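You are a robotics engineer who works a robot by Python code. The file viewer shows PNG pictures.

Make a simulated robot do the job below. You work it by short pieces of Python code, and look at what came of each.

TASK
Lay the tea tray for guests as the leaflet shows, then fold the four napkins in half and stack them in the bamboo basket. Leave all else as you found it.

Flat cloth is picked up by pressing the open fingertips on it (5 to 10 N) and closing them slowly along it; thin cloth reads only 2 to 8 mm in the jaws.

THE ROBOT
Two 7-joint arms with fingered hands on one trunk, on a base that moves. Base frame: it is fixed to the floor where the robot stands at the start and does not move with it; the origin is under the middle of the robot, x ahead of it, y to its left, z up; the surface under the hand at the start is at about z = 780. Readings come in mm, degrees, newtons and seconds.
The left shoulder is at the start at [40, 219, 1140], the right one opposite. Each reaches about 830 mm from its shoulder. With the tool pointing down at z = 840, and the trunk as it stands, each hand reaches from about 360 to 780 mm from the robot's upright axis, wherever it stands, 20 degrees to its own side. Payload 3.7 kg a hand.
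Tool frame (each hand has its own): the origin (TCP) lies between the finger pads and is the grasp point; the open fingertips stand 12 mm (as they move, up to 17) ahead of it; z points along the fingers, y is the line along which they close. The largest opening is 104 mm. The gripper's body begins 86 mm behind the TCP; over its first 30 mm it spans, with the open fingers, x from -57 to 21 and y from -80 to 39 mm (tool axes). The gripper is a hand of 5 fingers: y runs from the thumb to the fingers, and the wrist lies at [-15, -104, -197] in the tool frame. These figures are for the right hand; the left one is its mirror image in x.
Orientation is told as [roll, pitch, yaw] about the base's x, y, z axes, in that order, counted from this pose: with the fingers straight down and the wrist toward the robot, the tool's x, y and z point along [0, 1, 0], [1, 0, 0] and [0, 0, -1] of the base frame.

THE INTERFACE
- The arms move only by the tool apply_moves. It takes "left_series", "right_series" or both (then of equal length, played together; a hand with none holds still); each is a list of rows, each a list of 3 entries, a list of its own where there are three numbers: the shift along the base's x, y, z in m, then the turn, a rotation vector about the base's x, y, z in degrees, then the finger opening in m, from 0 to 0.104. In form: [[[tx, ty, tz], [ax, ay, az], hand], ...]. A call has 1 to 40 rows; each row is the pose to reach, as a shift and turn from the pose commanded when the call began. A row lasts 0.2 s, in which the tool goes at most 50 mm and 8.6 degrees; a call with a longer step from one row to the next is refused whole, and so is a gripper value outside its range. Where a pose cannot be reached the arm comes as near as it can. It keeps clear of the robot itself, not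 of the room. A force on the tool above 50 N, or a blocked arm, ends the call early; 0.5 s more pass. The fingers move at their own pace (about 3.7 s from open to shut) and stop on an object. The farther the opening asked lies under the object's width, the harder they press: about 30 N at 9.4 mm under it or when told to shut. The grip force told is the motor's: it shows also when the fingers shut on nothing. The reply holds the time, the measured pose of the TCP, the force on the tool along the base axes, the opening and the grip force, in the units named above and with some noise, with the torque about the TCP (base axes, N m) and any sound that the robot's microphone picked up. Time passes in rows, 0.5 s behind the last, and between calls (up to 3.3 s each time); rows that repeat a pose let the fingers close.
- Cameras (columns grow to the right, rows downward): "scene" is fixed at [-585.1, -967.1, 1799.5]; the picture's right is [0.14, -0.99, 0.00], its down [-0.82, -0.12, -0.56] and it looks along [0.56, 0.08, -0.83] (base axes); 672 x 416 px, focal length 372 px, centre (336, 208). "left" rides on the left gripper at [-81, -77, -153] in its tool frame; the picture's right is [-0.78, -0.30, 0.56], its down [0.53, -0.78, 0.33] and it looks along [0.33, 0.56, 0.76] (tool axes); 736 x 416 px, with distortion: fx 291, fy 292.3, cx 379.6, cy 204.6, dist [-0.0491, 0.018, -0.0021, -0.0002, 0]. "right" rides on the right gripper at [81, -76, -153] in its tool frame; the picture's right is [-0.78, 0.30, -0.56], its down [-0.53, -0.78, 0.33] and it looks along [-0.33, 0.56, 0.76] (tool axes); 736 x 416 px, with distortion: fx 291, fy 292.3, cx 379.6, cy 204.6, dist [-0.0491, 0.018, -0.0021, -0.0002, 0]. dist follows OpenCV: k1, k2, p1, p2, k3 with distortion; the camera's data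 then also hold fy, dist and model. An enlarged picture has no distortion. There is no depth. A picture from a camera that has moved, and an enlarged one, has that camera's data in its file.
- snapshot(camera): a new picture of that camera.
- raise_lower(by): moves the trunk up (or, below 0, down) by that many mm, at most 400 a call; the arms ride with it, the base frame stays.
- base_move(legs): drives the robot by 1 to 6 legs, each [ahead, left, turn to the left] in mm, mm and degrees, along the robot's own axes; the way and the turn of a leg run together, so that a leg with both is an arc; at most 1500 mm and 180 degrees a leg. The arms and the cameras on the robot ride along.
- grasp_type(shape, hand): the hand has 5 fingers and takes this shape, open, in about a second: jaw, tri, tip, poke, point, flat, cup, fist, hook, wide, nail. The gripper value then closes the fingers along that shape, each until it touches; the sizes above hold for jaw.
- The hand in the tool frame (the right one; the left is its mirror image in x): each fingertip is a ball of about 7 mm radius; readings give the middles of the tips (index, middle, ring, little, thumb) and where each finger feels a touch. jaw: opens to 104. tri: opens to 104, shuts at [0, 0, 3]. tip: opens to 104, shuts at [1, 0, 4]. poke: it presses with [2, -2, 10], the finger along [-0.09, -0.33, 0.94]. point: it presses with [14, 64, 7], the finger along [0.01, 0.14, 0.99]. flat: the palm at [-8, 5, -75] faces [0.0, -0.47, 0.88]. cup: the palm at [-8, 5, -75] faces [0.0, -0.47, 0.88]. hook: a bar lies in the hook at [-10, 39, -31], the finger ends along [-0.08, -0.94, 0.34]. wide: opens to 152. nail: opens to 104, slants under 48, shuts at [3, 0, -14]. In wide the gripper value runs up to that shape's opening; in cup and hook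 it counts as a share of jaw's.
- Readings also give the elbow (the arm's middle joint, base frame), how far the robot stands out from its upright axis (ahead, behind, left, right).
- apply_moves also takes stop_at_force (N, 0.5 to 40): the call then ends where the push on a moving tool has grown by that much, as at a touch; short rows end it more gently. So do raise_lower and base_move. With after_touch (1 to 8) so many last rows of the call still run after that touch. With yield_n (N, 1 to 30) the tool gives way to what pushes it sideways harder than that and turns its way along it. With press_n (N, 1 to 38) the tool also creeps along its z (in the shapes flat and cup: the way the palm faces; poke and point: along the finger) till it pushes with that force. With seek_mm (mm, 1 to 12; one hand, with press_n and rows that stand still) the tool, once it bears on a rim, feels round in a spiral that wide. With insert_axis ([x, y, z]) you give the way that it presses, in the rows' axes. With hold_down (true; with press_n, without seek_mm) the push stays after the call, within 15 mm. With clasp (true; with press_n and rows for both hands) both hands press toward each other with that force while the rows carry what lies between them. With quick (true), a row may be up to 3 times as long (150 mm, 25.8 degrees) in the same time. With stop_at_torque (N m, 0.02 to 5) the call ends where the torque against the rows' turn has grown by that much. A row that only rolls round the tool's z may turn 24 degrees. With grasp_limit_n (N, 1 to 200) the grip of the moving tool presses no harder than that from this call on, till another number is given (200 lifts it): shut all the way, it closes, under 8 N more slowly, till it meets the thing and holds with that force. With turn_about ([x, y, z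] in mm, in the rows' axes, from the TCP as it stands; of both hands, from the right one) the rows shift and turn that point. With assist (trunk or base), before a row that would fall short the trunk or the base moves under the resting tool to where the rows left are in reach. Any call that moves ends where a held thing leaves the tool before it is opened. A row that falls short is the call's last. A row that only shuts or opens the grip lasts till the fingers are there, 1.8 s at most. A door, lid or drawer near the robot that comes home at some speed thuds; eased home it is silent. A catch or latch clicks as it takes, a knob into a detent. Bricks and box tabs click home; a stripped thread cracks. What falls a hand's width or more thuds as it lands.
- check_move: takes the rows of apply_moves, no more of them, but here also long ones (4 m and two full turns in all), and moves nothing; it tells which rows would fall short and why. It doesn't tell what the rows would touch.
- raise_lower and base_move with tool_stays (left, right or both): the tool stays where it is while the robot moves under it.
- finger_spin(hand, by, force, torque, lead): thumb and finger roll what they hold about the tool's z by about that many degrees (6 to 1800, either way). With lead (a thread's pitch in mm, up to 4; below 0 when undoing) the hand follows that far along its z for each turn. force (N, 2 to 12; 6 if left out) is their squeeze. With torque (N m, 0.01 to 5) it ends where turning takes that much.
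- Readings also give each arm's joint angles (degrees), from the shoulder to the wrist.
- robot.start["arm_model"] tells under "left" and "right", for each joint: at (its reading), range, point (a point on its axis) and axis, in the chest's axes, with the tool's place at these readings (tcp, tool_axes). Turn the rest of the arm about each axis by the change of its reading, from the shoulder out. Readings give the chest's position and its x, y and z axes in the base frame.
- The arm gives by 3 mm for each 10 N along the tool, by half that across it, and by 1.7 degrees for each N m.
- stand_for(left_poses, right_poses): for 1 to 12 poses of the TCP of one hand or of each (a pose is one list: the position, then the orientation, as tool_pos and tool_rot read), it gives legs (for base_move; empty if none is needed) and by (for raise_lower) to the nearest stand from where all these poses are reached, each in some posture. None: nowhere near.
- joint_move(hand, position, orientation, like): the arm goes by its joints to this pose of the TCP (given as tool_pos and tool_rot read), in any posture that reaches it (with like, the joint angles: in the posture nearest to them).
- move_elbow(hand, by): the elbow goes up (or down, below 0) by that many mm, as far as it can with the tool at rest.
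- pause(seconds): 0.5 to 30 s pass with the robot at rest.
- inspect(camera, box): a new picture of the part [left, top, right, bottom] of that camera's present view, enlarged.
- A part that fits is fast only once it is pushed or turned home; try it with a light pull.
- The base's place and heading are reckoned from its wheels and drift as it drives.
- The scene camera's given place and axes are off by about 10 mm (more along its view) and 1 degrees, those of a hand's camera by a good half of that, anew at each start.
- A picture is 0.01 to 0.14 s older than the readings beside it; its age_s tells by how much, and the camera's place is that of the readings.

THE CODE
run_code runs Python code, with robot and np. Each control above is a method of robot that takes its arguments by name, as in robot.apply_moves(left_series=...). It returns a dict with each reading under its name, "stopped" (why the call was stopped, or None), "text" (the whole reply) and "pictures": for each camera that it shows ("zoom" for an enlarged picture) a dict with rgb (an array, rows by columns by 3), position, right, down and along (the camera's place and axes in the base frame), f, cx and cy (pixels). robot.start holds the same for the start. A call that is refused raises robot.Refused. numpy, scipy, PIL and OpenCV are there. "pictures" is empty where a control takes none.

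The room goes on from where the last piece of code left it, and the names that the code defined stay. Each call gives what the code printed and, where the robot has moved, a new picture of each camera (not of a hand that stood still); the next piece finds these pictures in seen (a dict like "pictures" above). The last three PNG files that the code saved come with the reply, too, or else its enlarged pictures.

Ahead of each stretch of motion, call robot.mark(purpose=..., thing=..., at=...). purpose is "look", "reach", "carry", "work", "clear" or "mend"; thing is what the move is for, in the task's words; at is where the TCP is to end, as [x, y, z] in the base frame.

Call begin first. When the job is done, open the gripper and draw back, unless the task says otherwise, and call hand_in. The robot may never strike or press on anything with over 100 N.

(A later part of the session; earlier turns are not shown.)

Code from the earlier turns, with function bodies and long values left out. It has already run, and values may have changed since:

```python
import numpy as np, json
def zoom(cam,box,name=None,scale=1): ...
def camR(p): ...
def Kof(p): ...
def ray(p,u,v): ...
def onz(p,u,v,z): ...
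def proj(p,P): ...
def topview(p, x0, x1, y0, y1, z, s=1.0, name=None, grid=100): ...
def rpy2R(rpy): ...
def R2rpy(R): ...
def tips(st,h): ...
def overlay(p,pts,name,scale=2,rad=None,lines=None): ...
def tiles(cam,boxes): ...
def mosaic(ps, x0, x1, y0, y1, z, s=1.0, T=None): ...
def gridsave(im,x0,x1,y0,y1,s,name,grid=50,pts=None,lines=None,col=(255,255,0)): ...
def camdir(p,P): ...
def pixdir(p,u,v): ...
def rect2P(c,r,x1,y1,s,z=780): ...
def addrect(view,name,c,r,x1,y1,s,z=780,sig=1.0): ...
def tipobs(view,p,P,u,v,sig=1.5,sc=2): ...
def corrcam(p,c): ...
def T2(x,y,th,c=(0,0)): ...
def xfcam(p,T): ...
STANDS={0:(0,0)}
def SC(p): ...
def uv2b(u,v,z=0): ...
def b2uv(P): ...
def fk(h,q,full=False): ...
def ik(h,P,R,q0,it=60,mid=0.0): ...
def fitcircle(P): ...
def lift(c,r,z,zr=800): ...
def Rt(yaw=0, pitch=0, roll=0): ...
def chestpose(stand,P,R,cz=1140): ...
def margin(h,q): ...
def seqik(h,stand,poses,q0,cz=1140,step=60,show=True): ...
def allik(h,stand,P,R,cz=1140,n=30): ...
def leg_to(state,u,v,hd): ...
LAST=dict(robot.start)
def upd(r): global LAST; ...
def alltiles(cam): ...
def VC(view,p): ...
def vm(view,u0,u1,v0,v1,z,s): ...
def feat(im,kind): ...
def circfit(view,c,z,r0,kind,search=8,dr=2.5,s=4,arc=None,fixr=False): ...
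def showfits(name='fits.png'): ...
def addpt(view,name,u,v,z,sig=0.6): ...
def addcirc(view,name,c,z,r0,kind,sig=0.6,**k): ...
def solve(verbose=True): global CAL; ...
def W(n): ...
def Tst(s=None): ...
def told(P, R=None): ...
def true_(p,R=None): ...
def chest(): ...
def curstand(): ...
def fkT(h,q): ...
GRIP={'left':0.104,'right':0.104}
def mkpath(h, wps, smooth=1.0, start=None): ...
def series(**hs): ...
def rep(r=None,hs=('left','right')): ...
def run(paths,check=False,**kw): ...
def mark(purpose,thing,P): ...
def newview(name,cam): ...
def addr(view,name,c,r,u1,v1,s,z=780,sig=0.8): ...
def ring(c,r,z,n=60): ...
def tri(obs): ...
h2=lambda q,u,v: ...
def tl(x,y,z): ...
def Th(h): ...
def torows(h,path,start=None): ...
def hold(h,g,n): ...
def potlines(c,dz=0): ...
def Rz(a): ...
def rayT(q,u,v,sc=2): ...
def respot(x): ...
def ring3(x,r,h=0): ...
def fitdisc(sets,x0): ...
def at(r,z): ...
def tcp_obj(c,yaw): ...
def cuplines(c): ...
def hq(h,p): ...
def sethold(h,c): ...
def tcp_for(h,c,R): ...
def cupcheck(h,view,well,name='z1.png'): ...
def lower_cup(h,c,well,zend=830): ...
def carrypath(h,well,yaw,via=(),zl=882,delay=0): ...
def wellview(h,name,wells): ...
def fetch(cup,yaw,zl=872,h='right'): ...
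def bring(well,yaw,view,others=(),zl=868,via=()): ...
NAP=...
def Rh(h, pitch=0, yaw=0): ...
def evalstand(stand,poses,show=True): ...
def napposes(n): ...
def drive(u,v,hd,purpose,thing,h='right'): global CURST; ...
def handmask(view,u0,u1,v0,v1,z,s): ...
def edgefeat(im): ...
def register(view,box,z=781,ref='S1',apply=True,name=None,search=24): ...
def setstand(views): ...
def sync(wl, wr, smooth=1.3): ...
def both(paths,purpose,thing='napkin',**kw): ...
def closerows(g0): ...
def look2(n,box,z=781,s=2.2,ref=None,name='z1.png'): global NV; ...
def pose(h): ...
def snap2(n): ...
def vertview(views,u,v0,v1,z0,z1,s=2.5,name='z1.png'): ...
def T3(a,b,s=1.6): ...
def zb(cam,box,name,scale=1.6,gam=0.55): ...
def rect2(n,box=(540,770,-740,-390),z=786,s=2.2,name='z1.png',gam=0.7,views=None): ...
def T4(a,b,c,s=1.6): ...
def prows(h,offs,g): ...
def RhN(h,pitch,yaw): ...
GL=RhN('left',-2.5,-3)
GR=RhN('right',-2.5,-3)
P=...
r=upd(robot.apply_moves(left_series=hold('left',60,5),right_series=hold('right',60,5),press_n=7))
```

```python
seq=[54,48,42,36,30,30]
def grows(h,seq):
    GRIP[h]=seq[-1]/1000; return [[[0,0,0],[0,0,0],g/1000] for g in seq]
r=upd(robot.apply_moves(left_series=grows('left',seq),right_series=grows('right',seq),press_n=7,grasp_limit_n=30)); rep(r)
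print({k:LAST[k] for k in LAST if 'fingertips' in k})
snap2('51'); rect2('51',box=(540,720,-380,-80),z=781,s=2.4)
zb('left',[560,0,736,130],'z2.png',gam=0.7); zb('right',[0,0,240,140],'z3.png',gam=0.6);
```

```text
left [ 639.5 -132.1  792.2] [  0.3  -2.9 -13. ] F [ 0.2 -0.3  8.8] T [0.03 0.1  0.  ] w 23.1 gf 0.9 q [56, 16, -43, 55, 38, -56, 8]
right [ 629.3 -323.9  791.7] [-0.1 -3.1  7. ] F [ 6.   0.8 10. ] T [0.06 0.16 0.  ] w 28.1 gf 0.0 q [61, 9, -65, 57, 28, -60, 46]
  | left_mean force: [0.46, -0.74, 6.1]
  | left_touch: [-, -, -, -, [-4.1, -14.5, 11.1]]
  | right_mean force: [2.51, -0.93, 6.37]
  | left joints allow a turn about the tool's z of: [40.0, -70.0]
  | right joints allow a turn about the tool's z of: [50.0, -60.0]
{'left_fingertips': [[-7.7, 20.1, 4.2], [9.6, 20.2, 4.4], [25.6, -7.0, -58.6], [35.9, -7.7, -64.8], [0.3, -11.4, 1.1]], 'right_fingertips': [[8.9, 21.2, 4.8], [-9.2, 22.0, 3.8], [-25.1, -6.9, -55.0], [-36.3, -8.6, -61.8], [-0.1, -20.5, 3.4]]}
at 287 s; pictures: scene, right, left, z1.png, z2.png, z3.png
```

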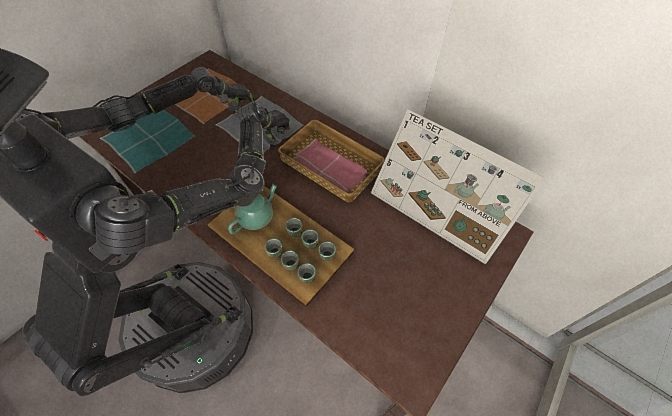

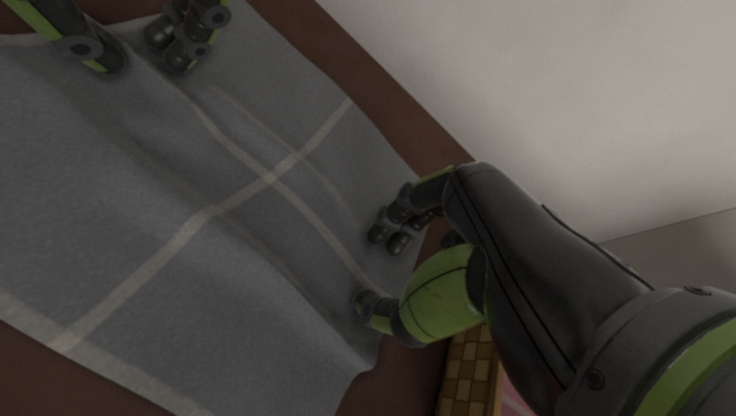

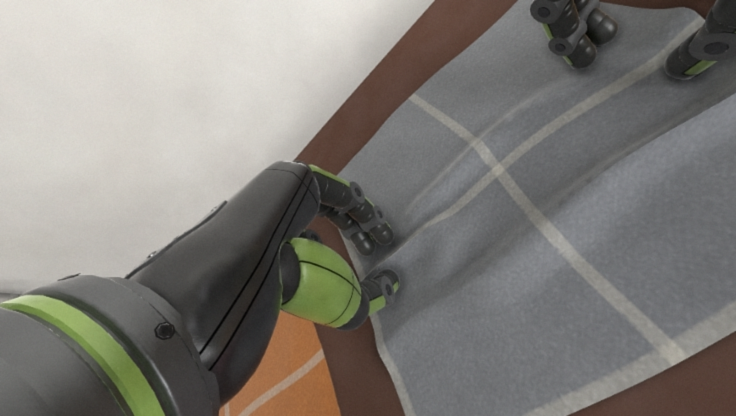

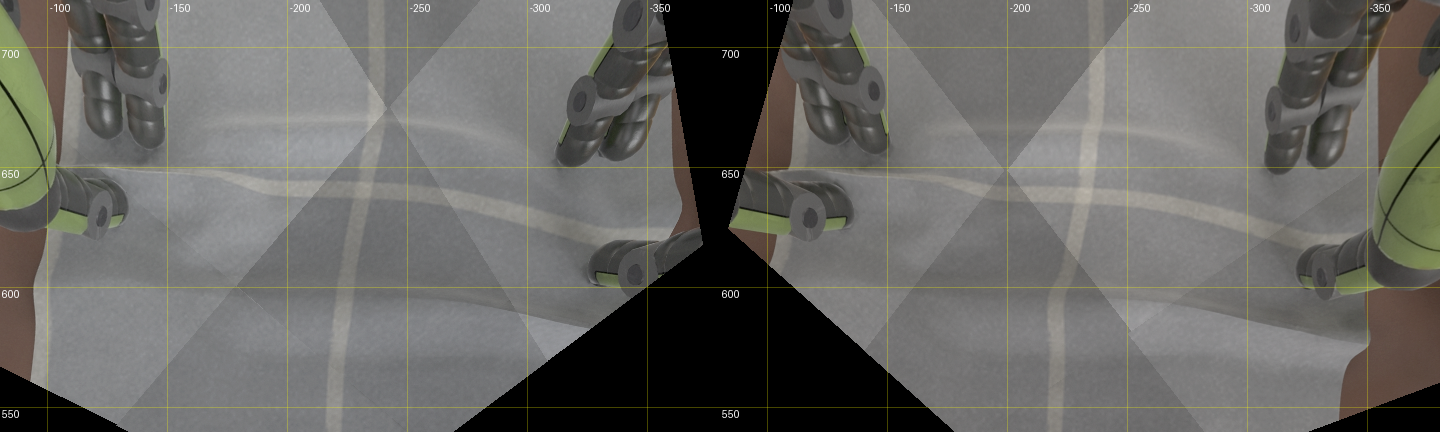

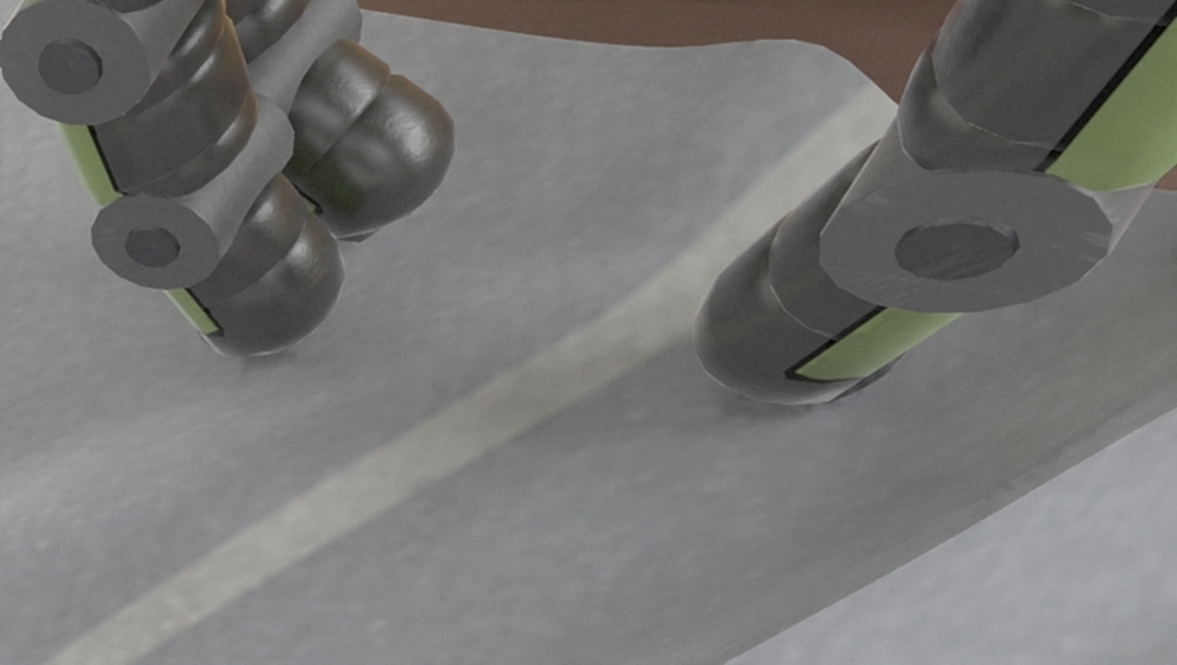

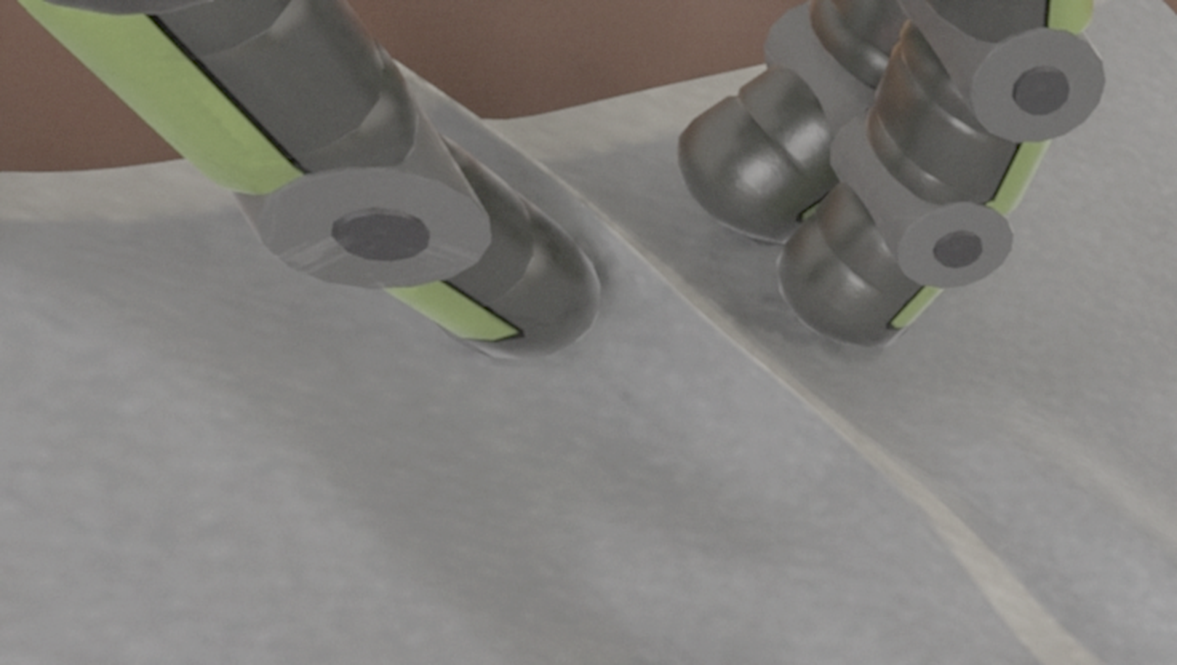

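```python
seq=[0,0]
r=upd(robot.apply_moves(left_series=grows('left',seq),right_series=grows('right',seq),press_n=7,grasp_limit_n=30)); rep(r)
print({k:LAST[k] for k in LAST if 'fingertips' in k})
snap2('52'); rect2('52',box=(540,720,-380,-80),z=781,s=2.4)
zb('left',[560,0,736,130],'z2.png',gam=0.7); zb('right',[0,0,240,140],'z3.png',gam=0.6);
```

```text
STOPPED: stopped in row 1 (left hand): the held thing left the tool; the commanded pose is now the measured one
left [ 639.9 -131.8  789.4] [  0.3  -3.  -12.9] F [ 1.2 -0.3  1.3] T [0.02 0.   0.  ] w 0.0 gf 29.6 q [56, 16, -43, 55, 38, -55, 8]
right [ 626.5 -324.8  788.8] [-0.3 -2.5  7. ] F [-0.6 -0.5  1.7] T [0.03 0.06 0.02] w 0.0 gf 29.9 q [61, 9, -66, 58, 28, -60, 46]
  | left_touch: [[-8.8, 1.4, 3.4], -, -, -, -]
  | left joints allow a turn about the tool's z of: [40.0, -70.0]
  | right joints allow a turn about the tool's z of: [50.0, -60.0]
  | stopped in row 1 (left hand): the held thing left the tool; the commanded pose is now the measured one
{'left_fingertips': [[-11.1, -2.8, -0.3], [9.7, -5.4, -3.7], [24.8, -5.4, -65.7], [37.0, -5.6, -70.7], [-2.6, 22.1, -9.6]], 'right_fingertips': [[7.7, -2.8, 1.9], [-10.0, -6.0, -0.4], [-24.6, -6.8, -64.2], [-37.1, -7.1, -69.6], [0.0, -7.2, 1.4]]}
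at 289 s; pictures: scene, right, left, z1.png, z2.png, z3.png
```

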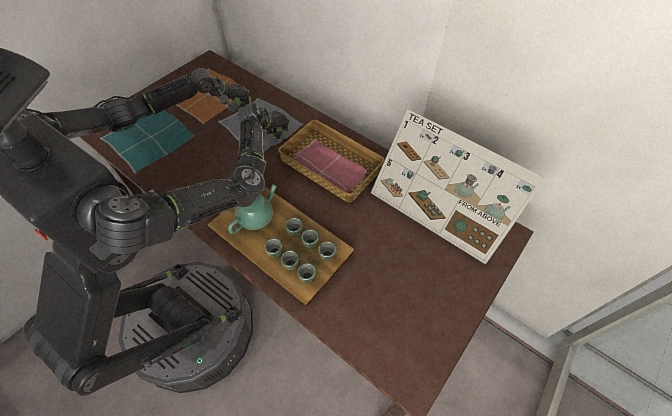

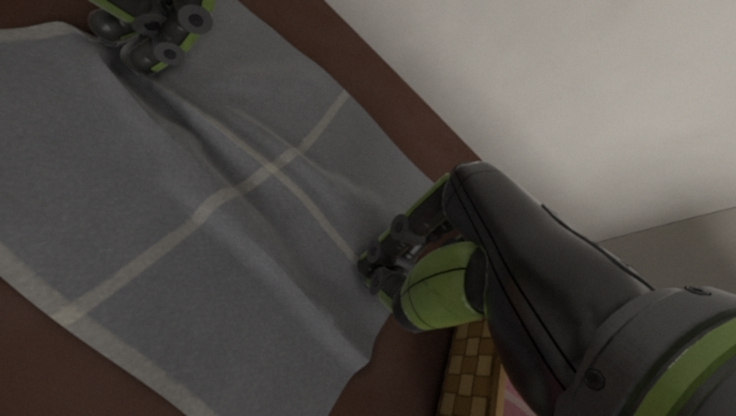

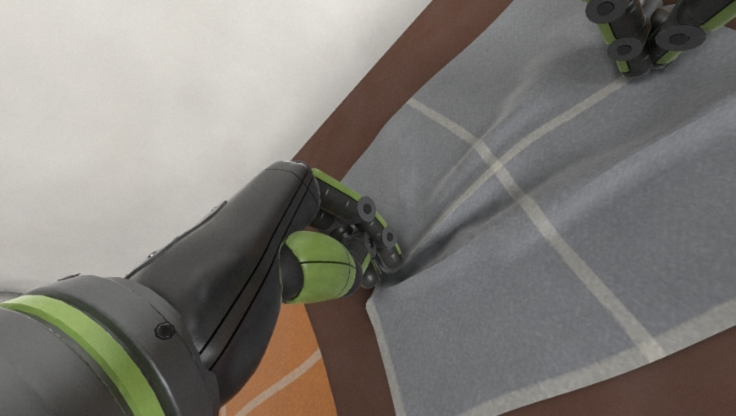

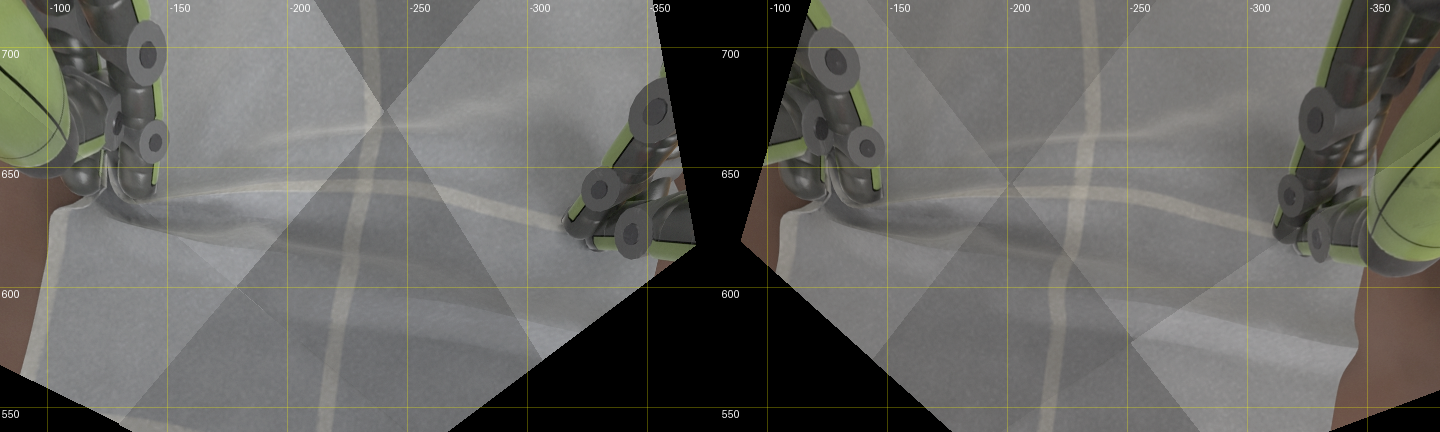

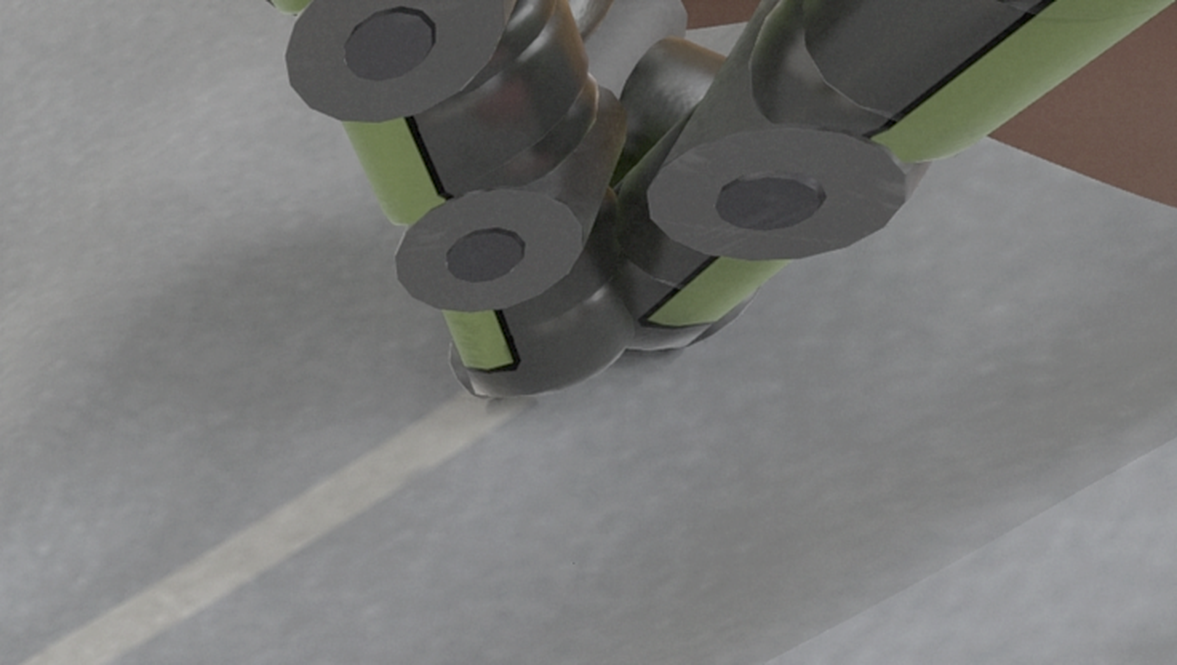

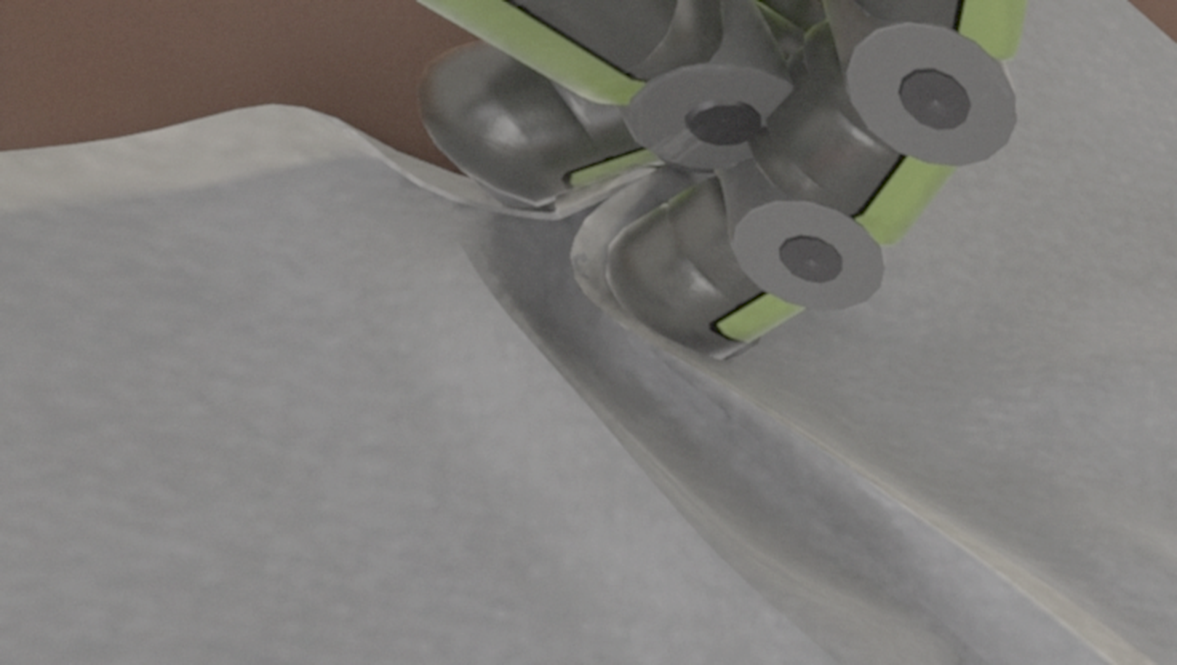

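```python
GL=RhN('left',-4,-3); GR=RhN('right',-4,-3)
P=sync([((642,-131.5,800),GL,76,6),((648,-132,808),GL,76,6,9)],[((628,-324.5,800),GR,76,6),((640,-323.5,806),GR,76,6,9)],smooth=0.3)
r=both(P,'mend','grey napkin')
print({k:LAST[k] for k in LAST if 'fingertips' in k})
snap2('53'); rect2('53',box=(500,770,-380,-80),z=781,s=2.4)
zb('left',[300,150,560,380],'z2.png',gam=0.7); zb('right',[0,0,280,180],'z3.png',gam=0.6);
```

```text
left [ 647.9 -132.4  808. ] [  0.6  -3.9 -13. ] F [ 0.2 -0.3 -0.7] T [ 0.03 -0.04  0.  ] w 76.6 gf 0.1 q [57, 16, -43, 55, 38, -56, 7]
right [ 640.4 -323.1  805.5] [-0.8 -4.   7. ] F [ 0.1 -0.1  0. ] T [0.01 0.04 0.  ] w 77.0 gf 0.0 q [63, 8, -65, 56, 28, -60, 45]
  | left joints allow a turn about the tool's z of: [40.0, -70.0]
  | right joints allow a turn about the tool's z of: [50.0, -60.0]
elbows [253. -10. 986.] [ 301. -545. 1004.]
{'left_fingertips': [[-9.5, 44.8, 3.9], [8.7, 46.6, 3.6], [25.2, -7.2, -55.3], [36.5, -8.7, -62.6], [0.3, -46.5, 2.9]], 'right_fingertips': [[8.8, 44.6, 4.2], [-9.2, 44.0, 4.3], [-24.5, -6.6, -55.9], [-36.6, -8.1, -62.2], [0.2, -46.2, 2.9]]}
at 293 s; pictures: scene, right, left, z1.png, z2.png, z3.png
```

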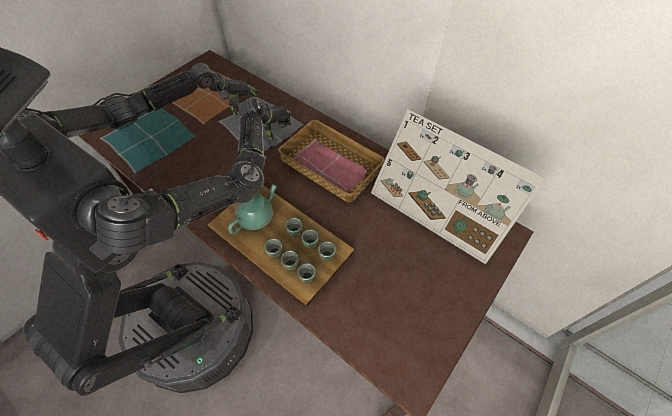

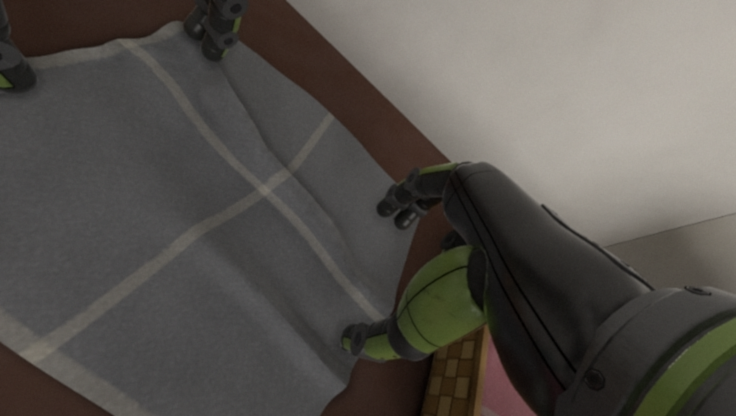

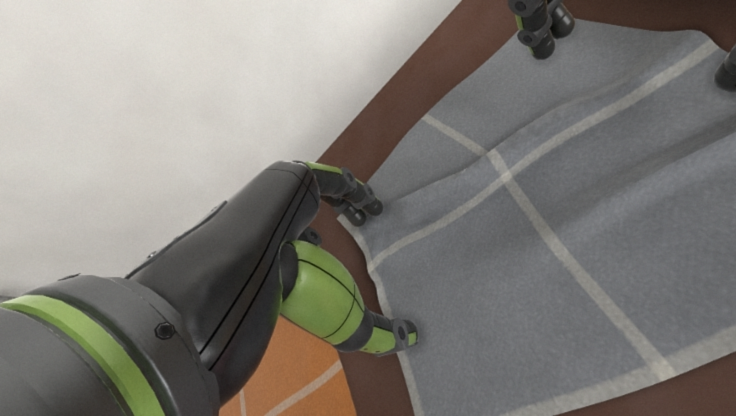

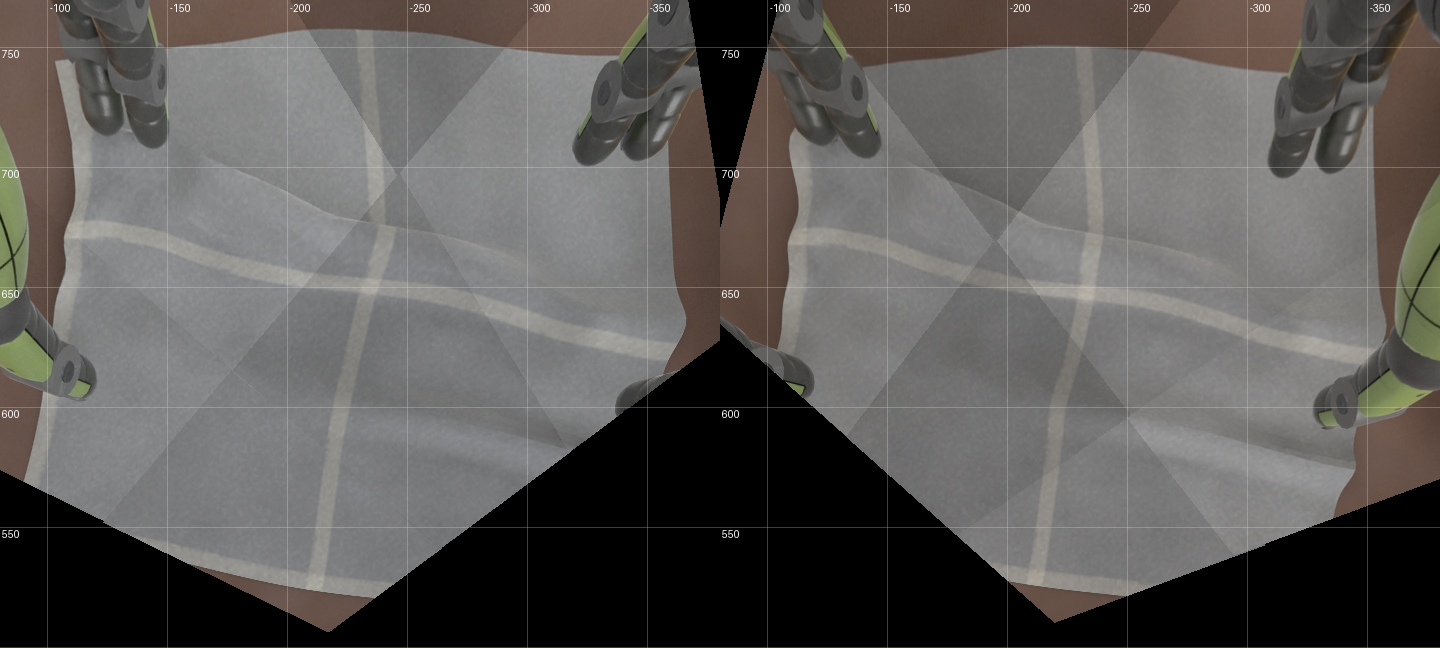

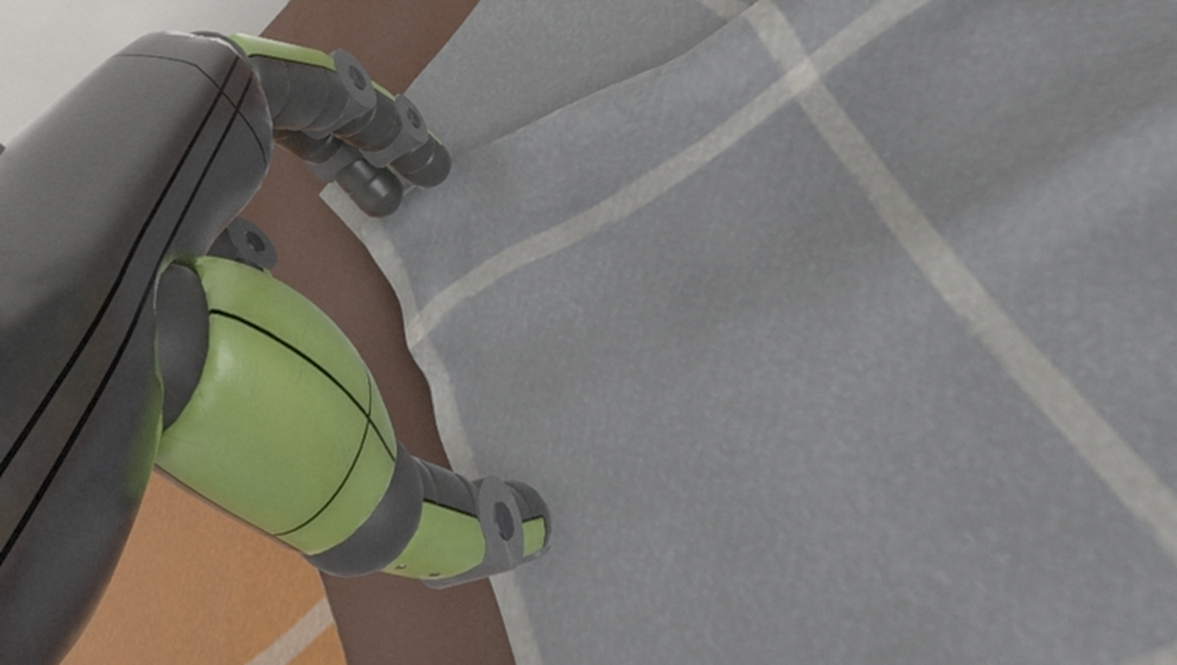

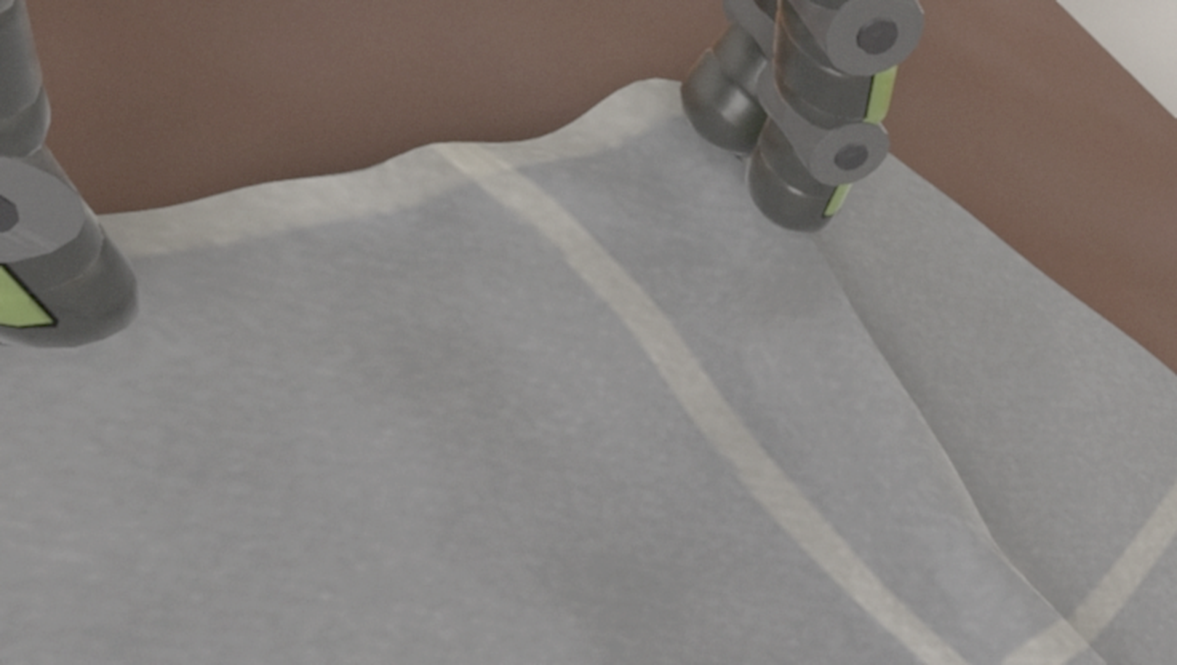

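```python
GL=RhN('left',-6,-3); GR=RhN('right',-6,-3)
P=sync([((692,-141,810),GL,76,20),((692,-141,798),GL,76,10)],[((639,-323,806),GR,76,20),((639,-323,802),GR,76,10)],smooth=0.6)
r=both(P,'mend','grey napkin')
mark('mend','grey napkin',(642,-137,795))
fr=[0,0,0,.1,.25,.42,.6,.78,.92,1]
r=upd(robot.apply_moves(left_series=prows('left',[(-50*f,4*f,0) for f in fr],76),press_n=3.5)); rep(r,['left'])
print({k:LAST[k] for k in LAST if 'fingertips' in k})
snap2('54'); rect2('54',box=(500,770,-380,-80),z=781,s=2.4)
```

```text
left [ 692.5 -140.9  797.7] [  1.1  -5.7 -13. ] F [ 0.4 -0.5 -0.5] T [0.04 0.   0.01] w 76.6 gf 0.0 q [65, 6, -42, 29, 41, -44, -3]
right [ 638.7 -323.3  801.8] [-0.8 -6.   7.1] F [ 0.2 -0.3  0. ] T [0.04 0.06 0.03] w 77.0 gf 0.1 q [62, 9, -65, 59, 25, -59, 48]
  | left joints allow a turn about the tool's z of: [10.0, -40.0]
  | right joints allow a turn about the tool's z of: [50.0, -60.0]
elbows [ 283.  -63. 1022.] [ 297. -552.  997.]
left [ 643.6 -138.9  797.5] [  1.   -6.1 -13.2] F [ 3.8 -1.1  4.9] T [0.08 0.18 0.  ] w 76.8 gf 0.1 q [54, 16, -42, 58, 35, -54, 9]
  | left_touch: [-, -, -, -, [-4.4, -52.2, 11.3]]
  | left joints allow a turn about the tool's z of: [40.0, -80.0]
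{'left_fingertips': [[-9.5, 44.8, 3.9], [8.7, 46.6, 3.6], [25.2, -7.2, -55.3], [36.5, -8.7, -62.6], [0.9, -46.0, 2.6]], 'right_fingertips': [[8.8, 44.6, 4.2], [-9.2, 44.0, 4.3], [-24.5, -6.6, -55.9], [-36.6, -8.1, -62.2], [0.2, -46.2, 2.9]]}
at 298 s; pictures: scene, right, left, z1.png
```

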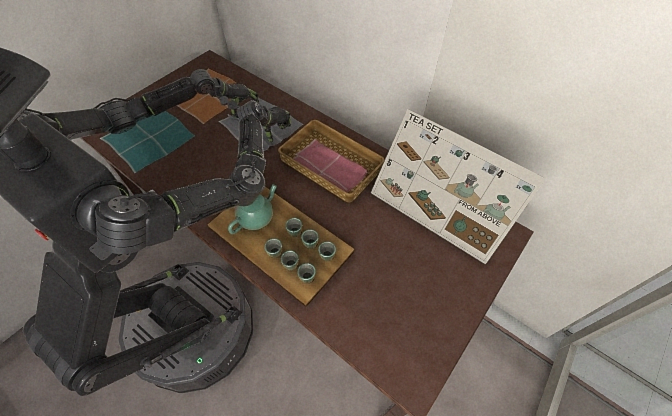

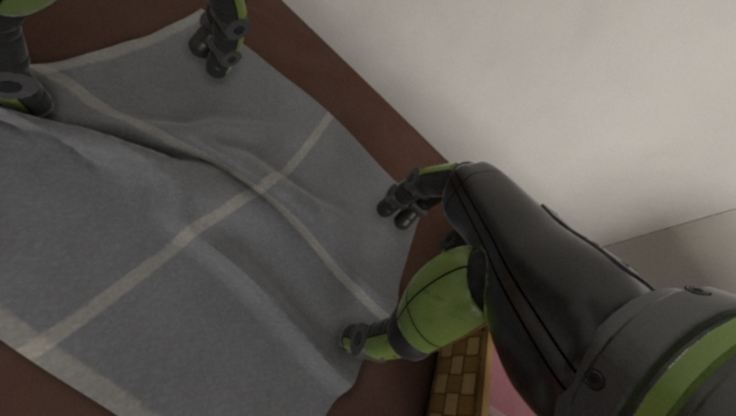

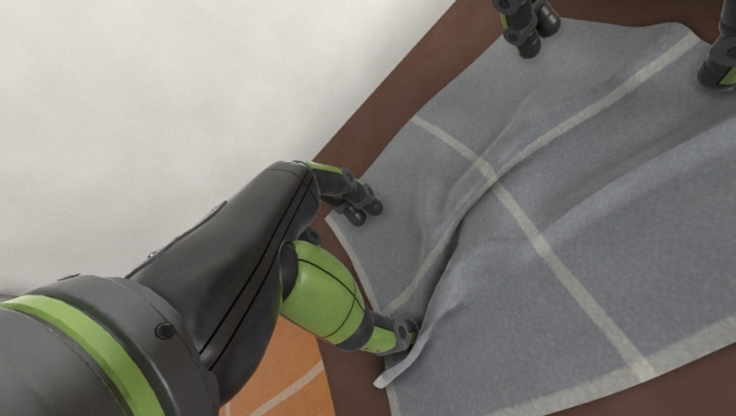

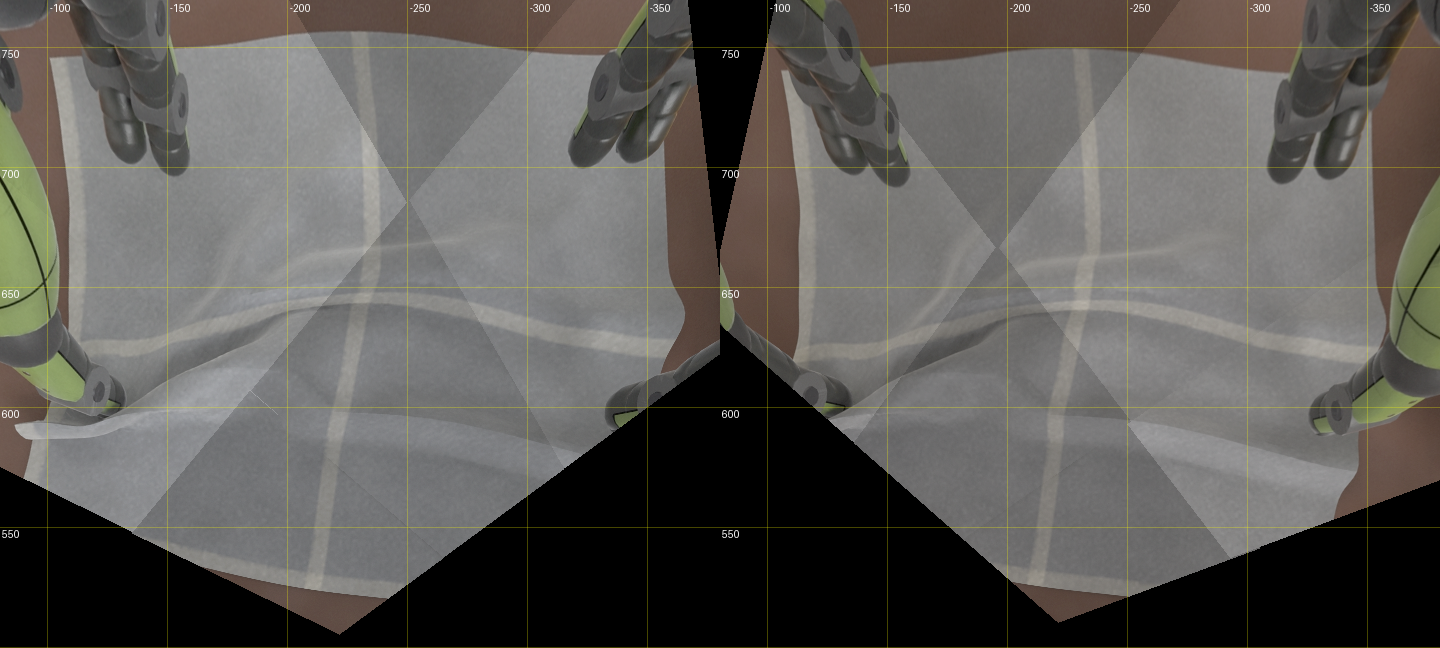

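```python
mark('work','grey napkin',(671,-325,795))
fr=[0,0,0,.12,.32,.55,.78,.93,1]
r=upd(robot.apply_moves(left_series=prows('left',[(34*f,-1*f,0) for f in fr],76),right_series=prows('right',[(33*f,-2*f,0) for f in fr],76),press_n=3.5)); rep(r)
print({k:LAST[k] for k in LAST if 'fingertips' in k})
snap2('55'); rect2('55',box=(500,770,-380,-80),z=781,s=2.4)
zb('left',[560,0,736,130],'z2.png',gam=0.7); zb('right',[0,0,280,180],'z3.png',gam=0.6);
```

```text
left [ 675.4 -139.   797. ] [  1.1  -5.6 -13. ] F [-1.5 -0.3  2.4] T [0.12 0.14 0.04] w 74.0 gf 0.0 q [61, 10, -42, 41, 38, -49, 2]
right [ 672.  -324.5  794.2] [-0.8 -5.8  7. ] F [-2.   0.2  2.7] T [-0.01  0.17 -0.04] w 74.1 gf 0.0 q [65, 2, -64, 41, 28, -51, 40]
  | left_touch: [-, -, -, -, [-2.4, -50.1, 10.5]]
  | left joints allow a turn about the tool's z of: [20.0, -60.0]
  | right joints allow a turn about the tool's z of: [30.0, -30.0]
{'left_fingertips': [[-9.5, 44.8, 3.9], [8.7, 46.6, 3.6], [25.2, -7.2, -55.3], [36.5, -8.7, -62.6], [1.4, -44.7, 2.8]], 'right_fingertips': [[8.8, 44.6, 4.2], [-9.2, 44.0, 4.3], [-24.5, -6.6, -55.9], [-36.6, -8.1, -62.2], [-0.7, -46.8, 1.7]]}
at 300 s; pictures: scene, right, left, z1.png, z2.png, z3.png
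```

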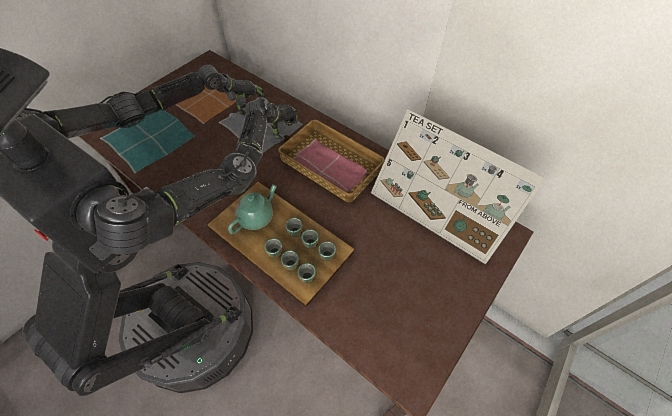

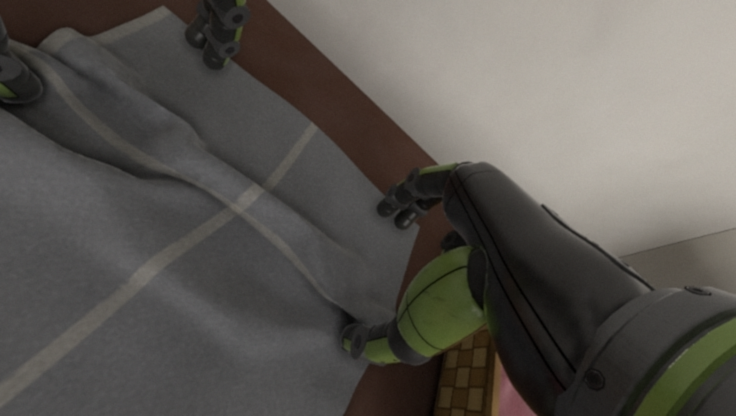

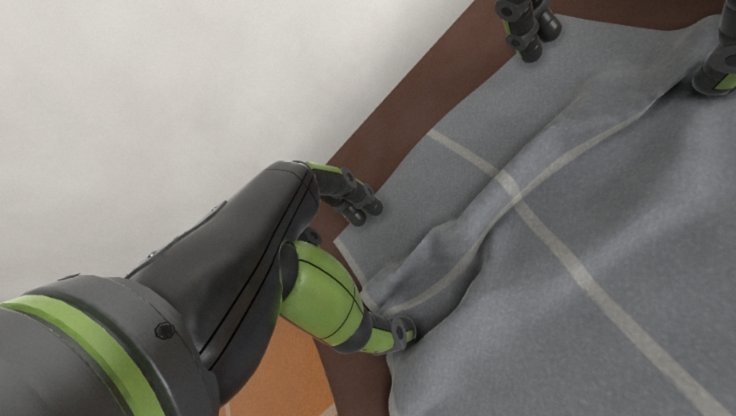

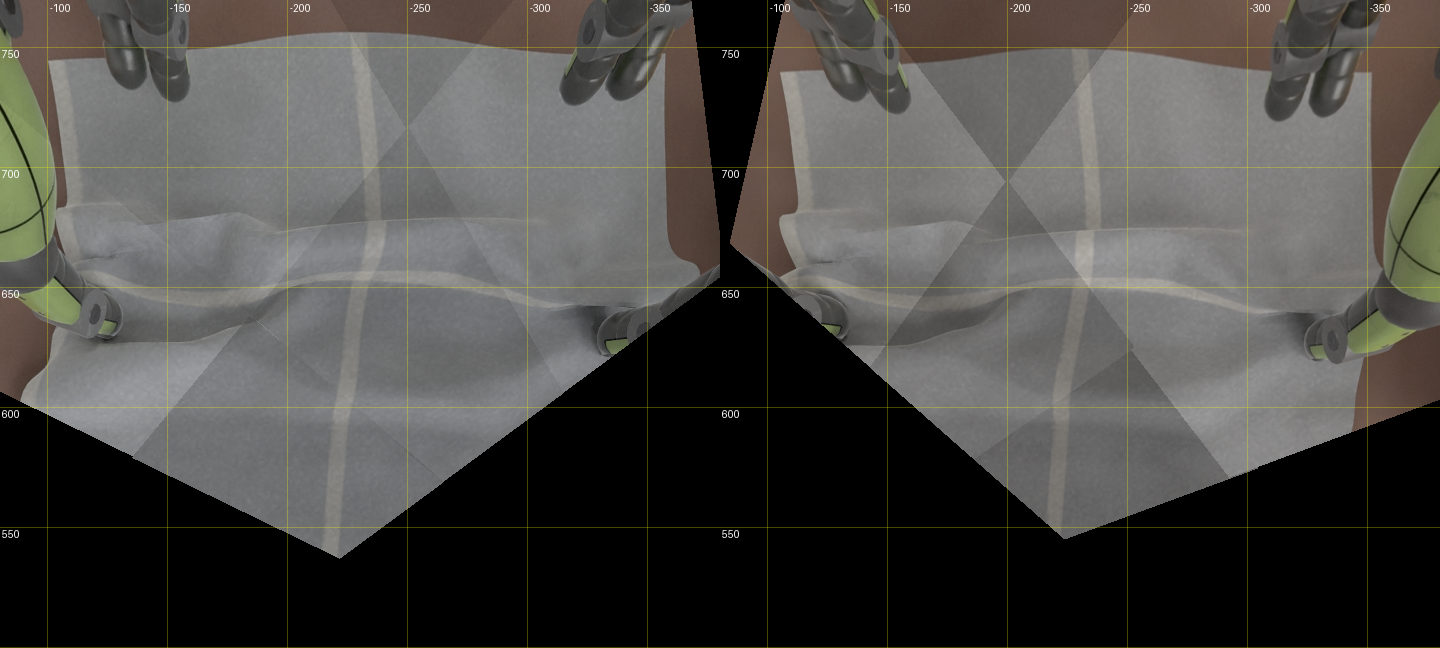

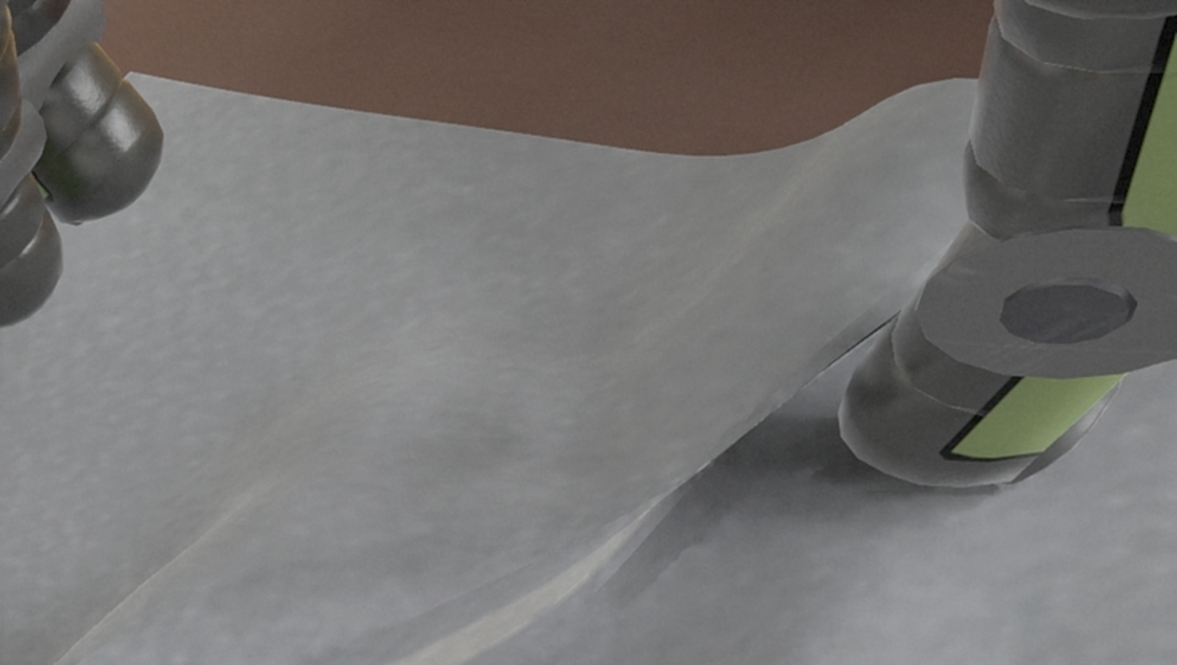

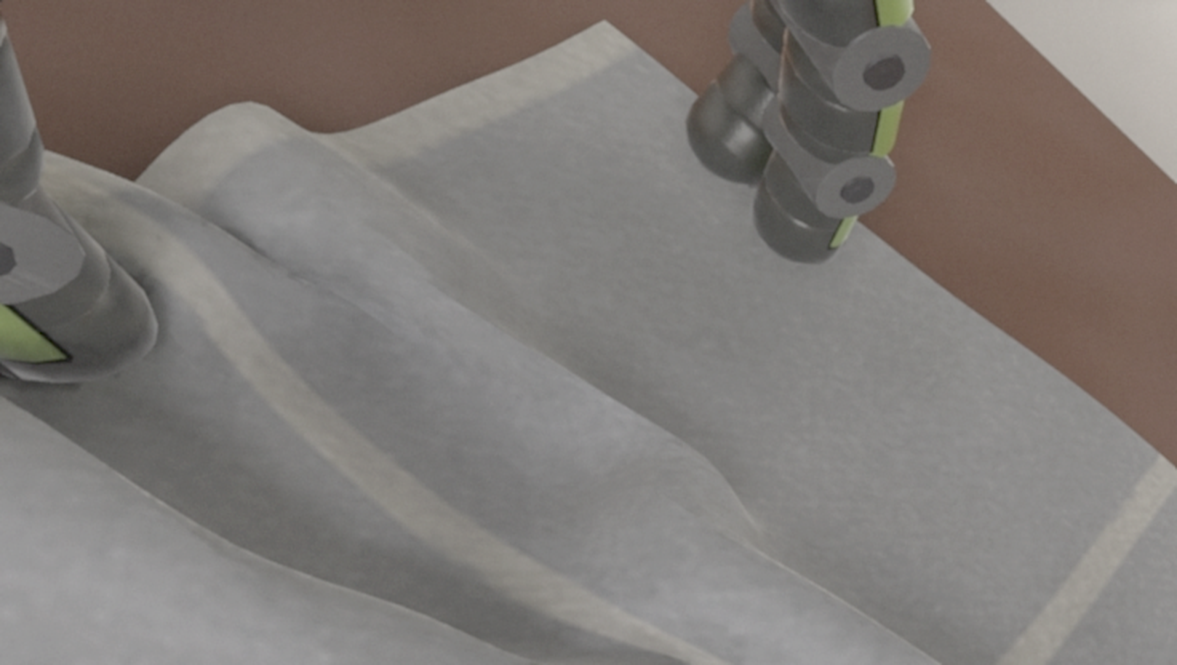

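```python
GL=RhN('left',-3,-3); GR=RhN('right',-3,-3)
wl=[((672,-138,811),RhN('left',-6,-3),14,8,2),((646,-133,809),GL,14,8,9),((646,-133,793.5),GL,14,6)]
wr=[((668,-325,799),RhN('right',-6,-3),14,8,2),((641,-327.5,797),GR,14,8,9),((641,-327.5,796),GR,14,6)]
P=sync(wl,wr,smooth=0.3); print(len(P['left']))
r=both(P,'work','grey napkin')
snap2('56'); rect2('56',box=(540,740,-380,-80),z=781,s=2.4)
zb('left',[560,0,736,130],'z2.png',gam=0.7); zb('right',[0,0,280,180],'z3.png',gam=0.6);
```

```text
15
STOPPED: stopped in row 10 (left hand): the held thing left the tool; the commanded pose is now the measured one
left [ 653.8 -134.1  807.4] [  0.8  -4.3 -13.1] F [ 0.1 -0.5 -0.7] T [ 0.04 -0.06  0.01] w 11.4 gf 0.1 q [58, 14, -42, 53, 37, -56, 6]
right [ 650.3 -327.1  796.1] [-0.8 -4.1  7. ] F [-0.1  0.1  0. ] T [ 0.    0.04 -0.01] w 7.5 gf 1.7 q [63, 6, -64, 51, 28, -57, 43]
  | left joints allow a turn about the tool's z of: [30.0, -70.0]
  | right joints allow a turn about the tool's z of: [40.0, -50.0]
  | stopped in row 10 (left hand): the held thing left the tool; the commanded pose is now the measured one
elbows [256. -17. 986.] [ 301. -536. 1003.]
at 303 s; pictures: scene, right, left, z1.png, z2.png, z3.png
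```

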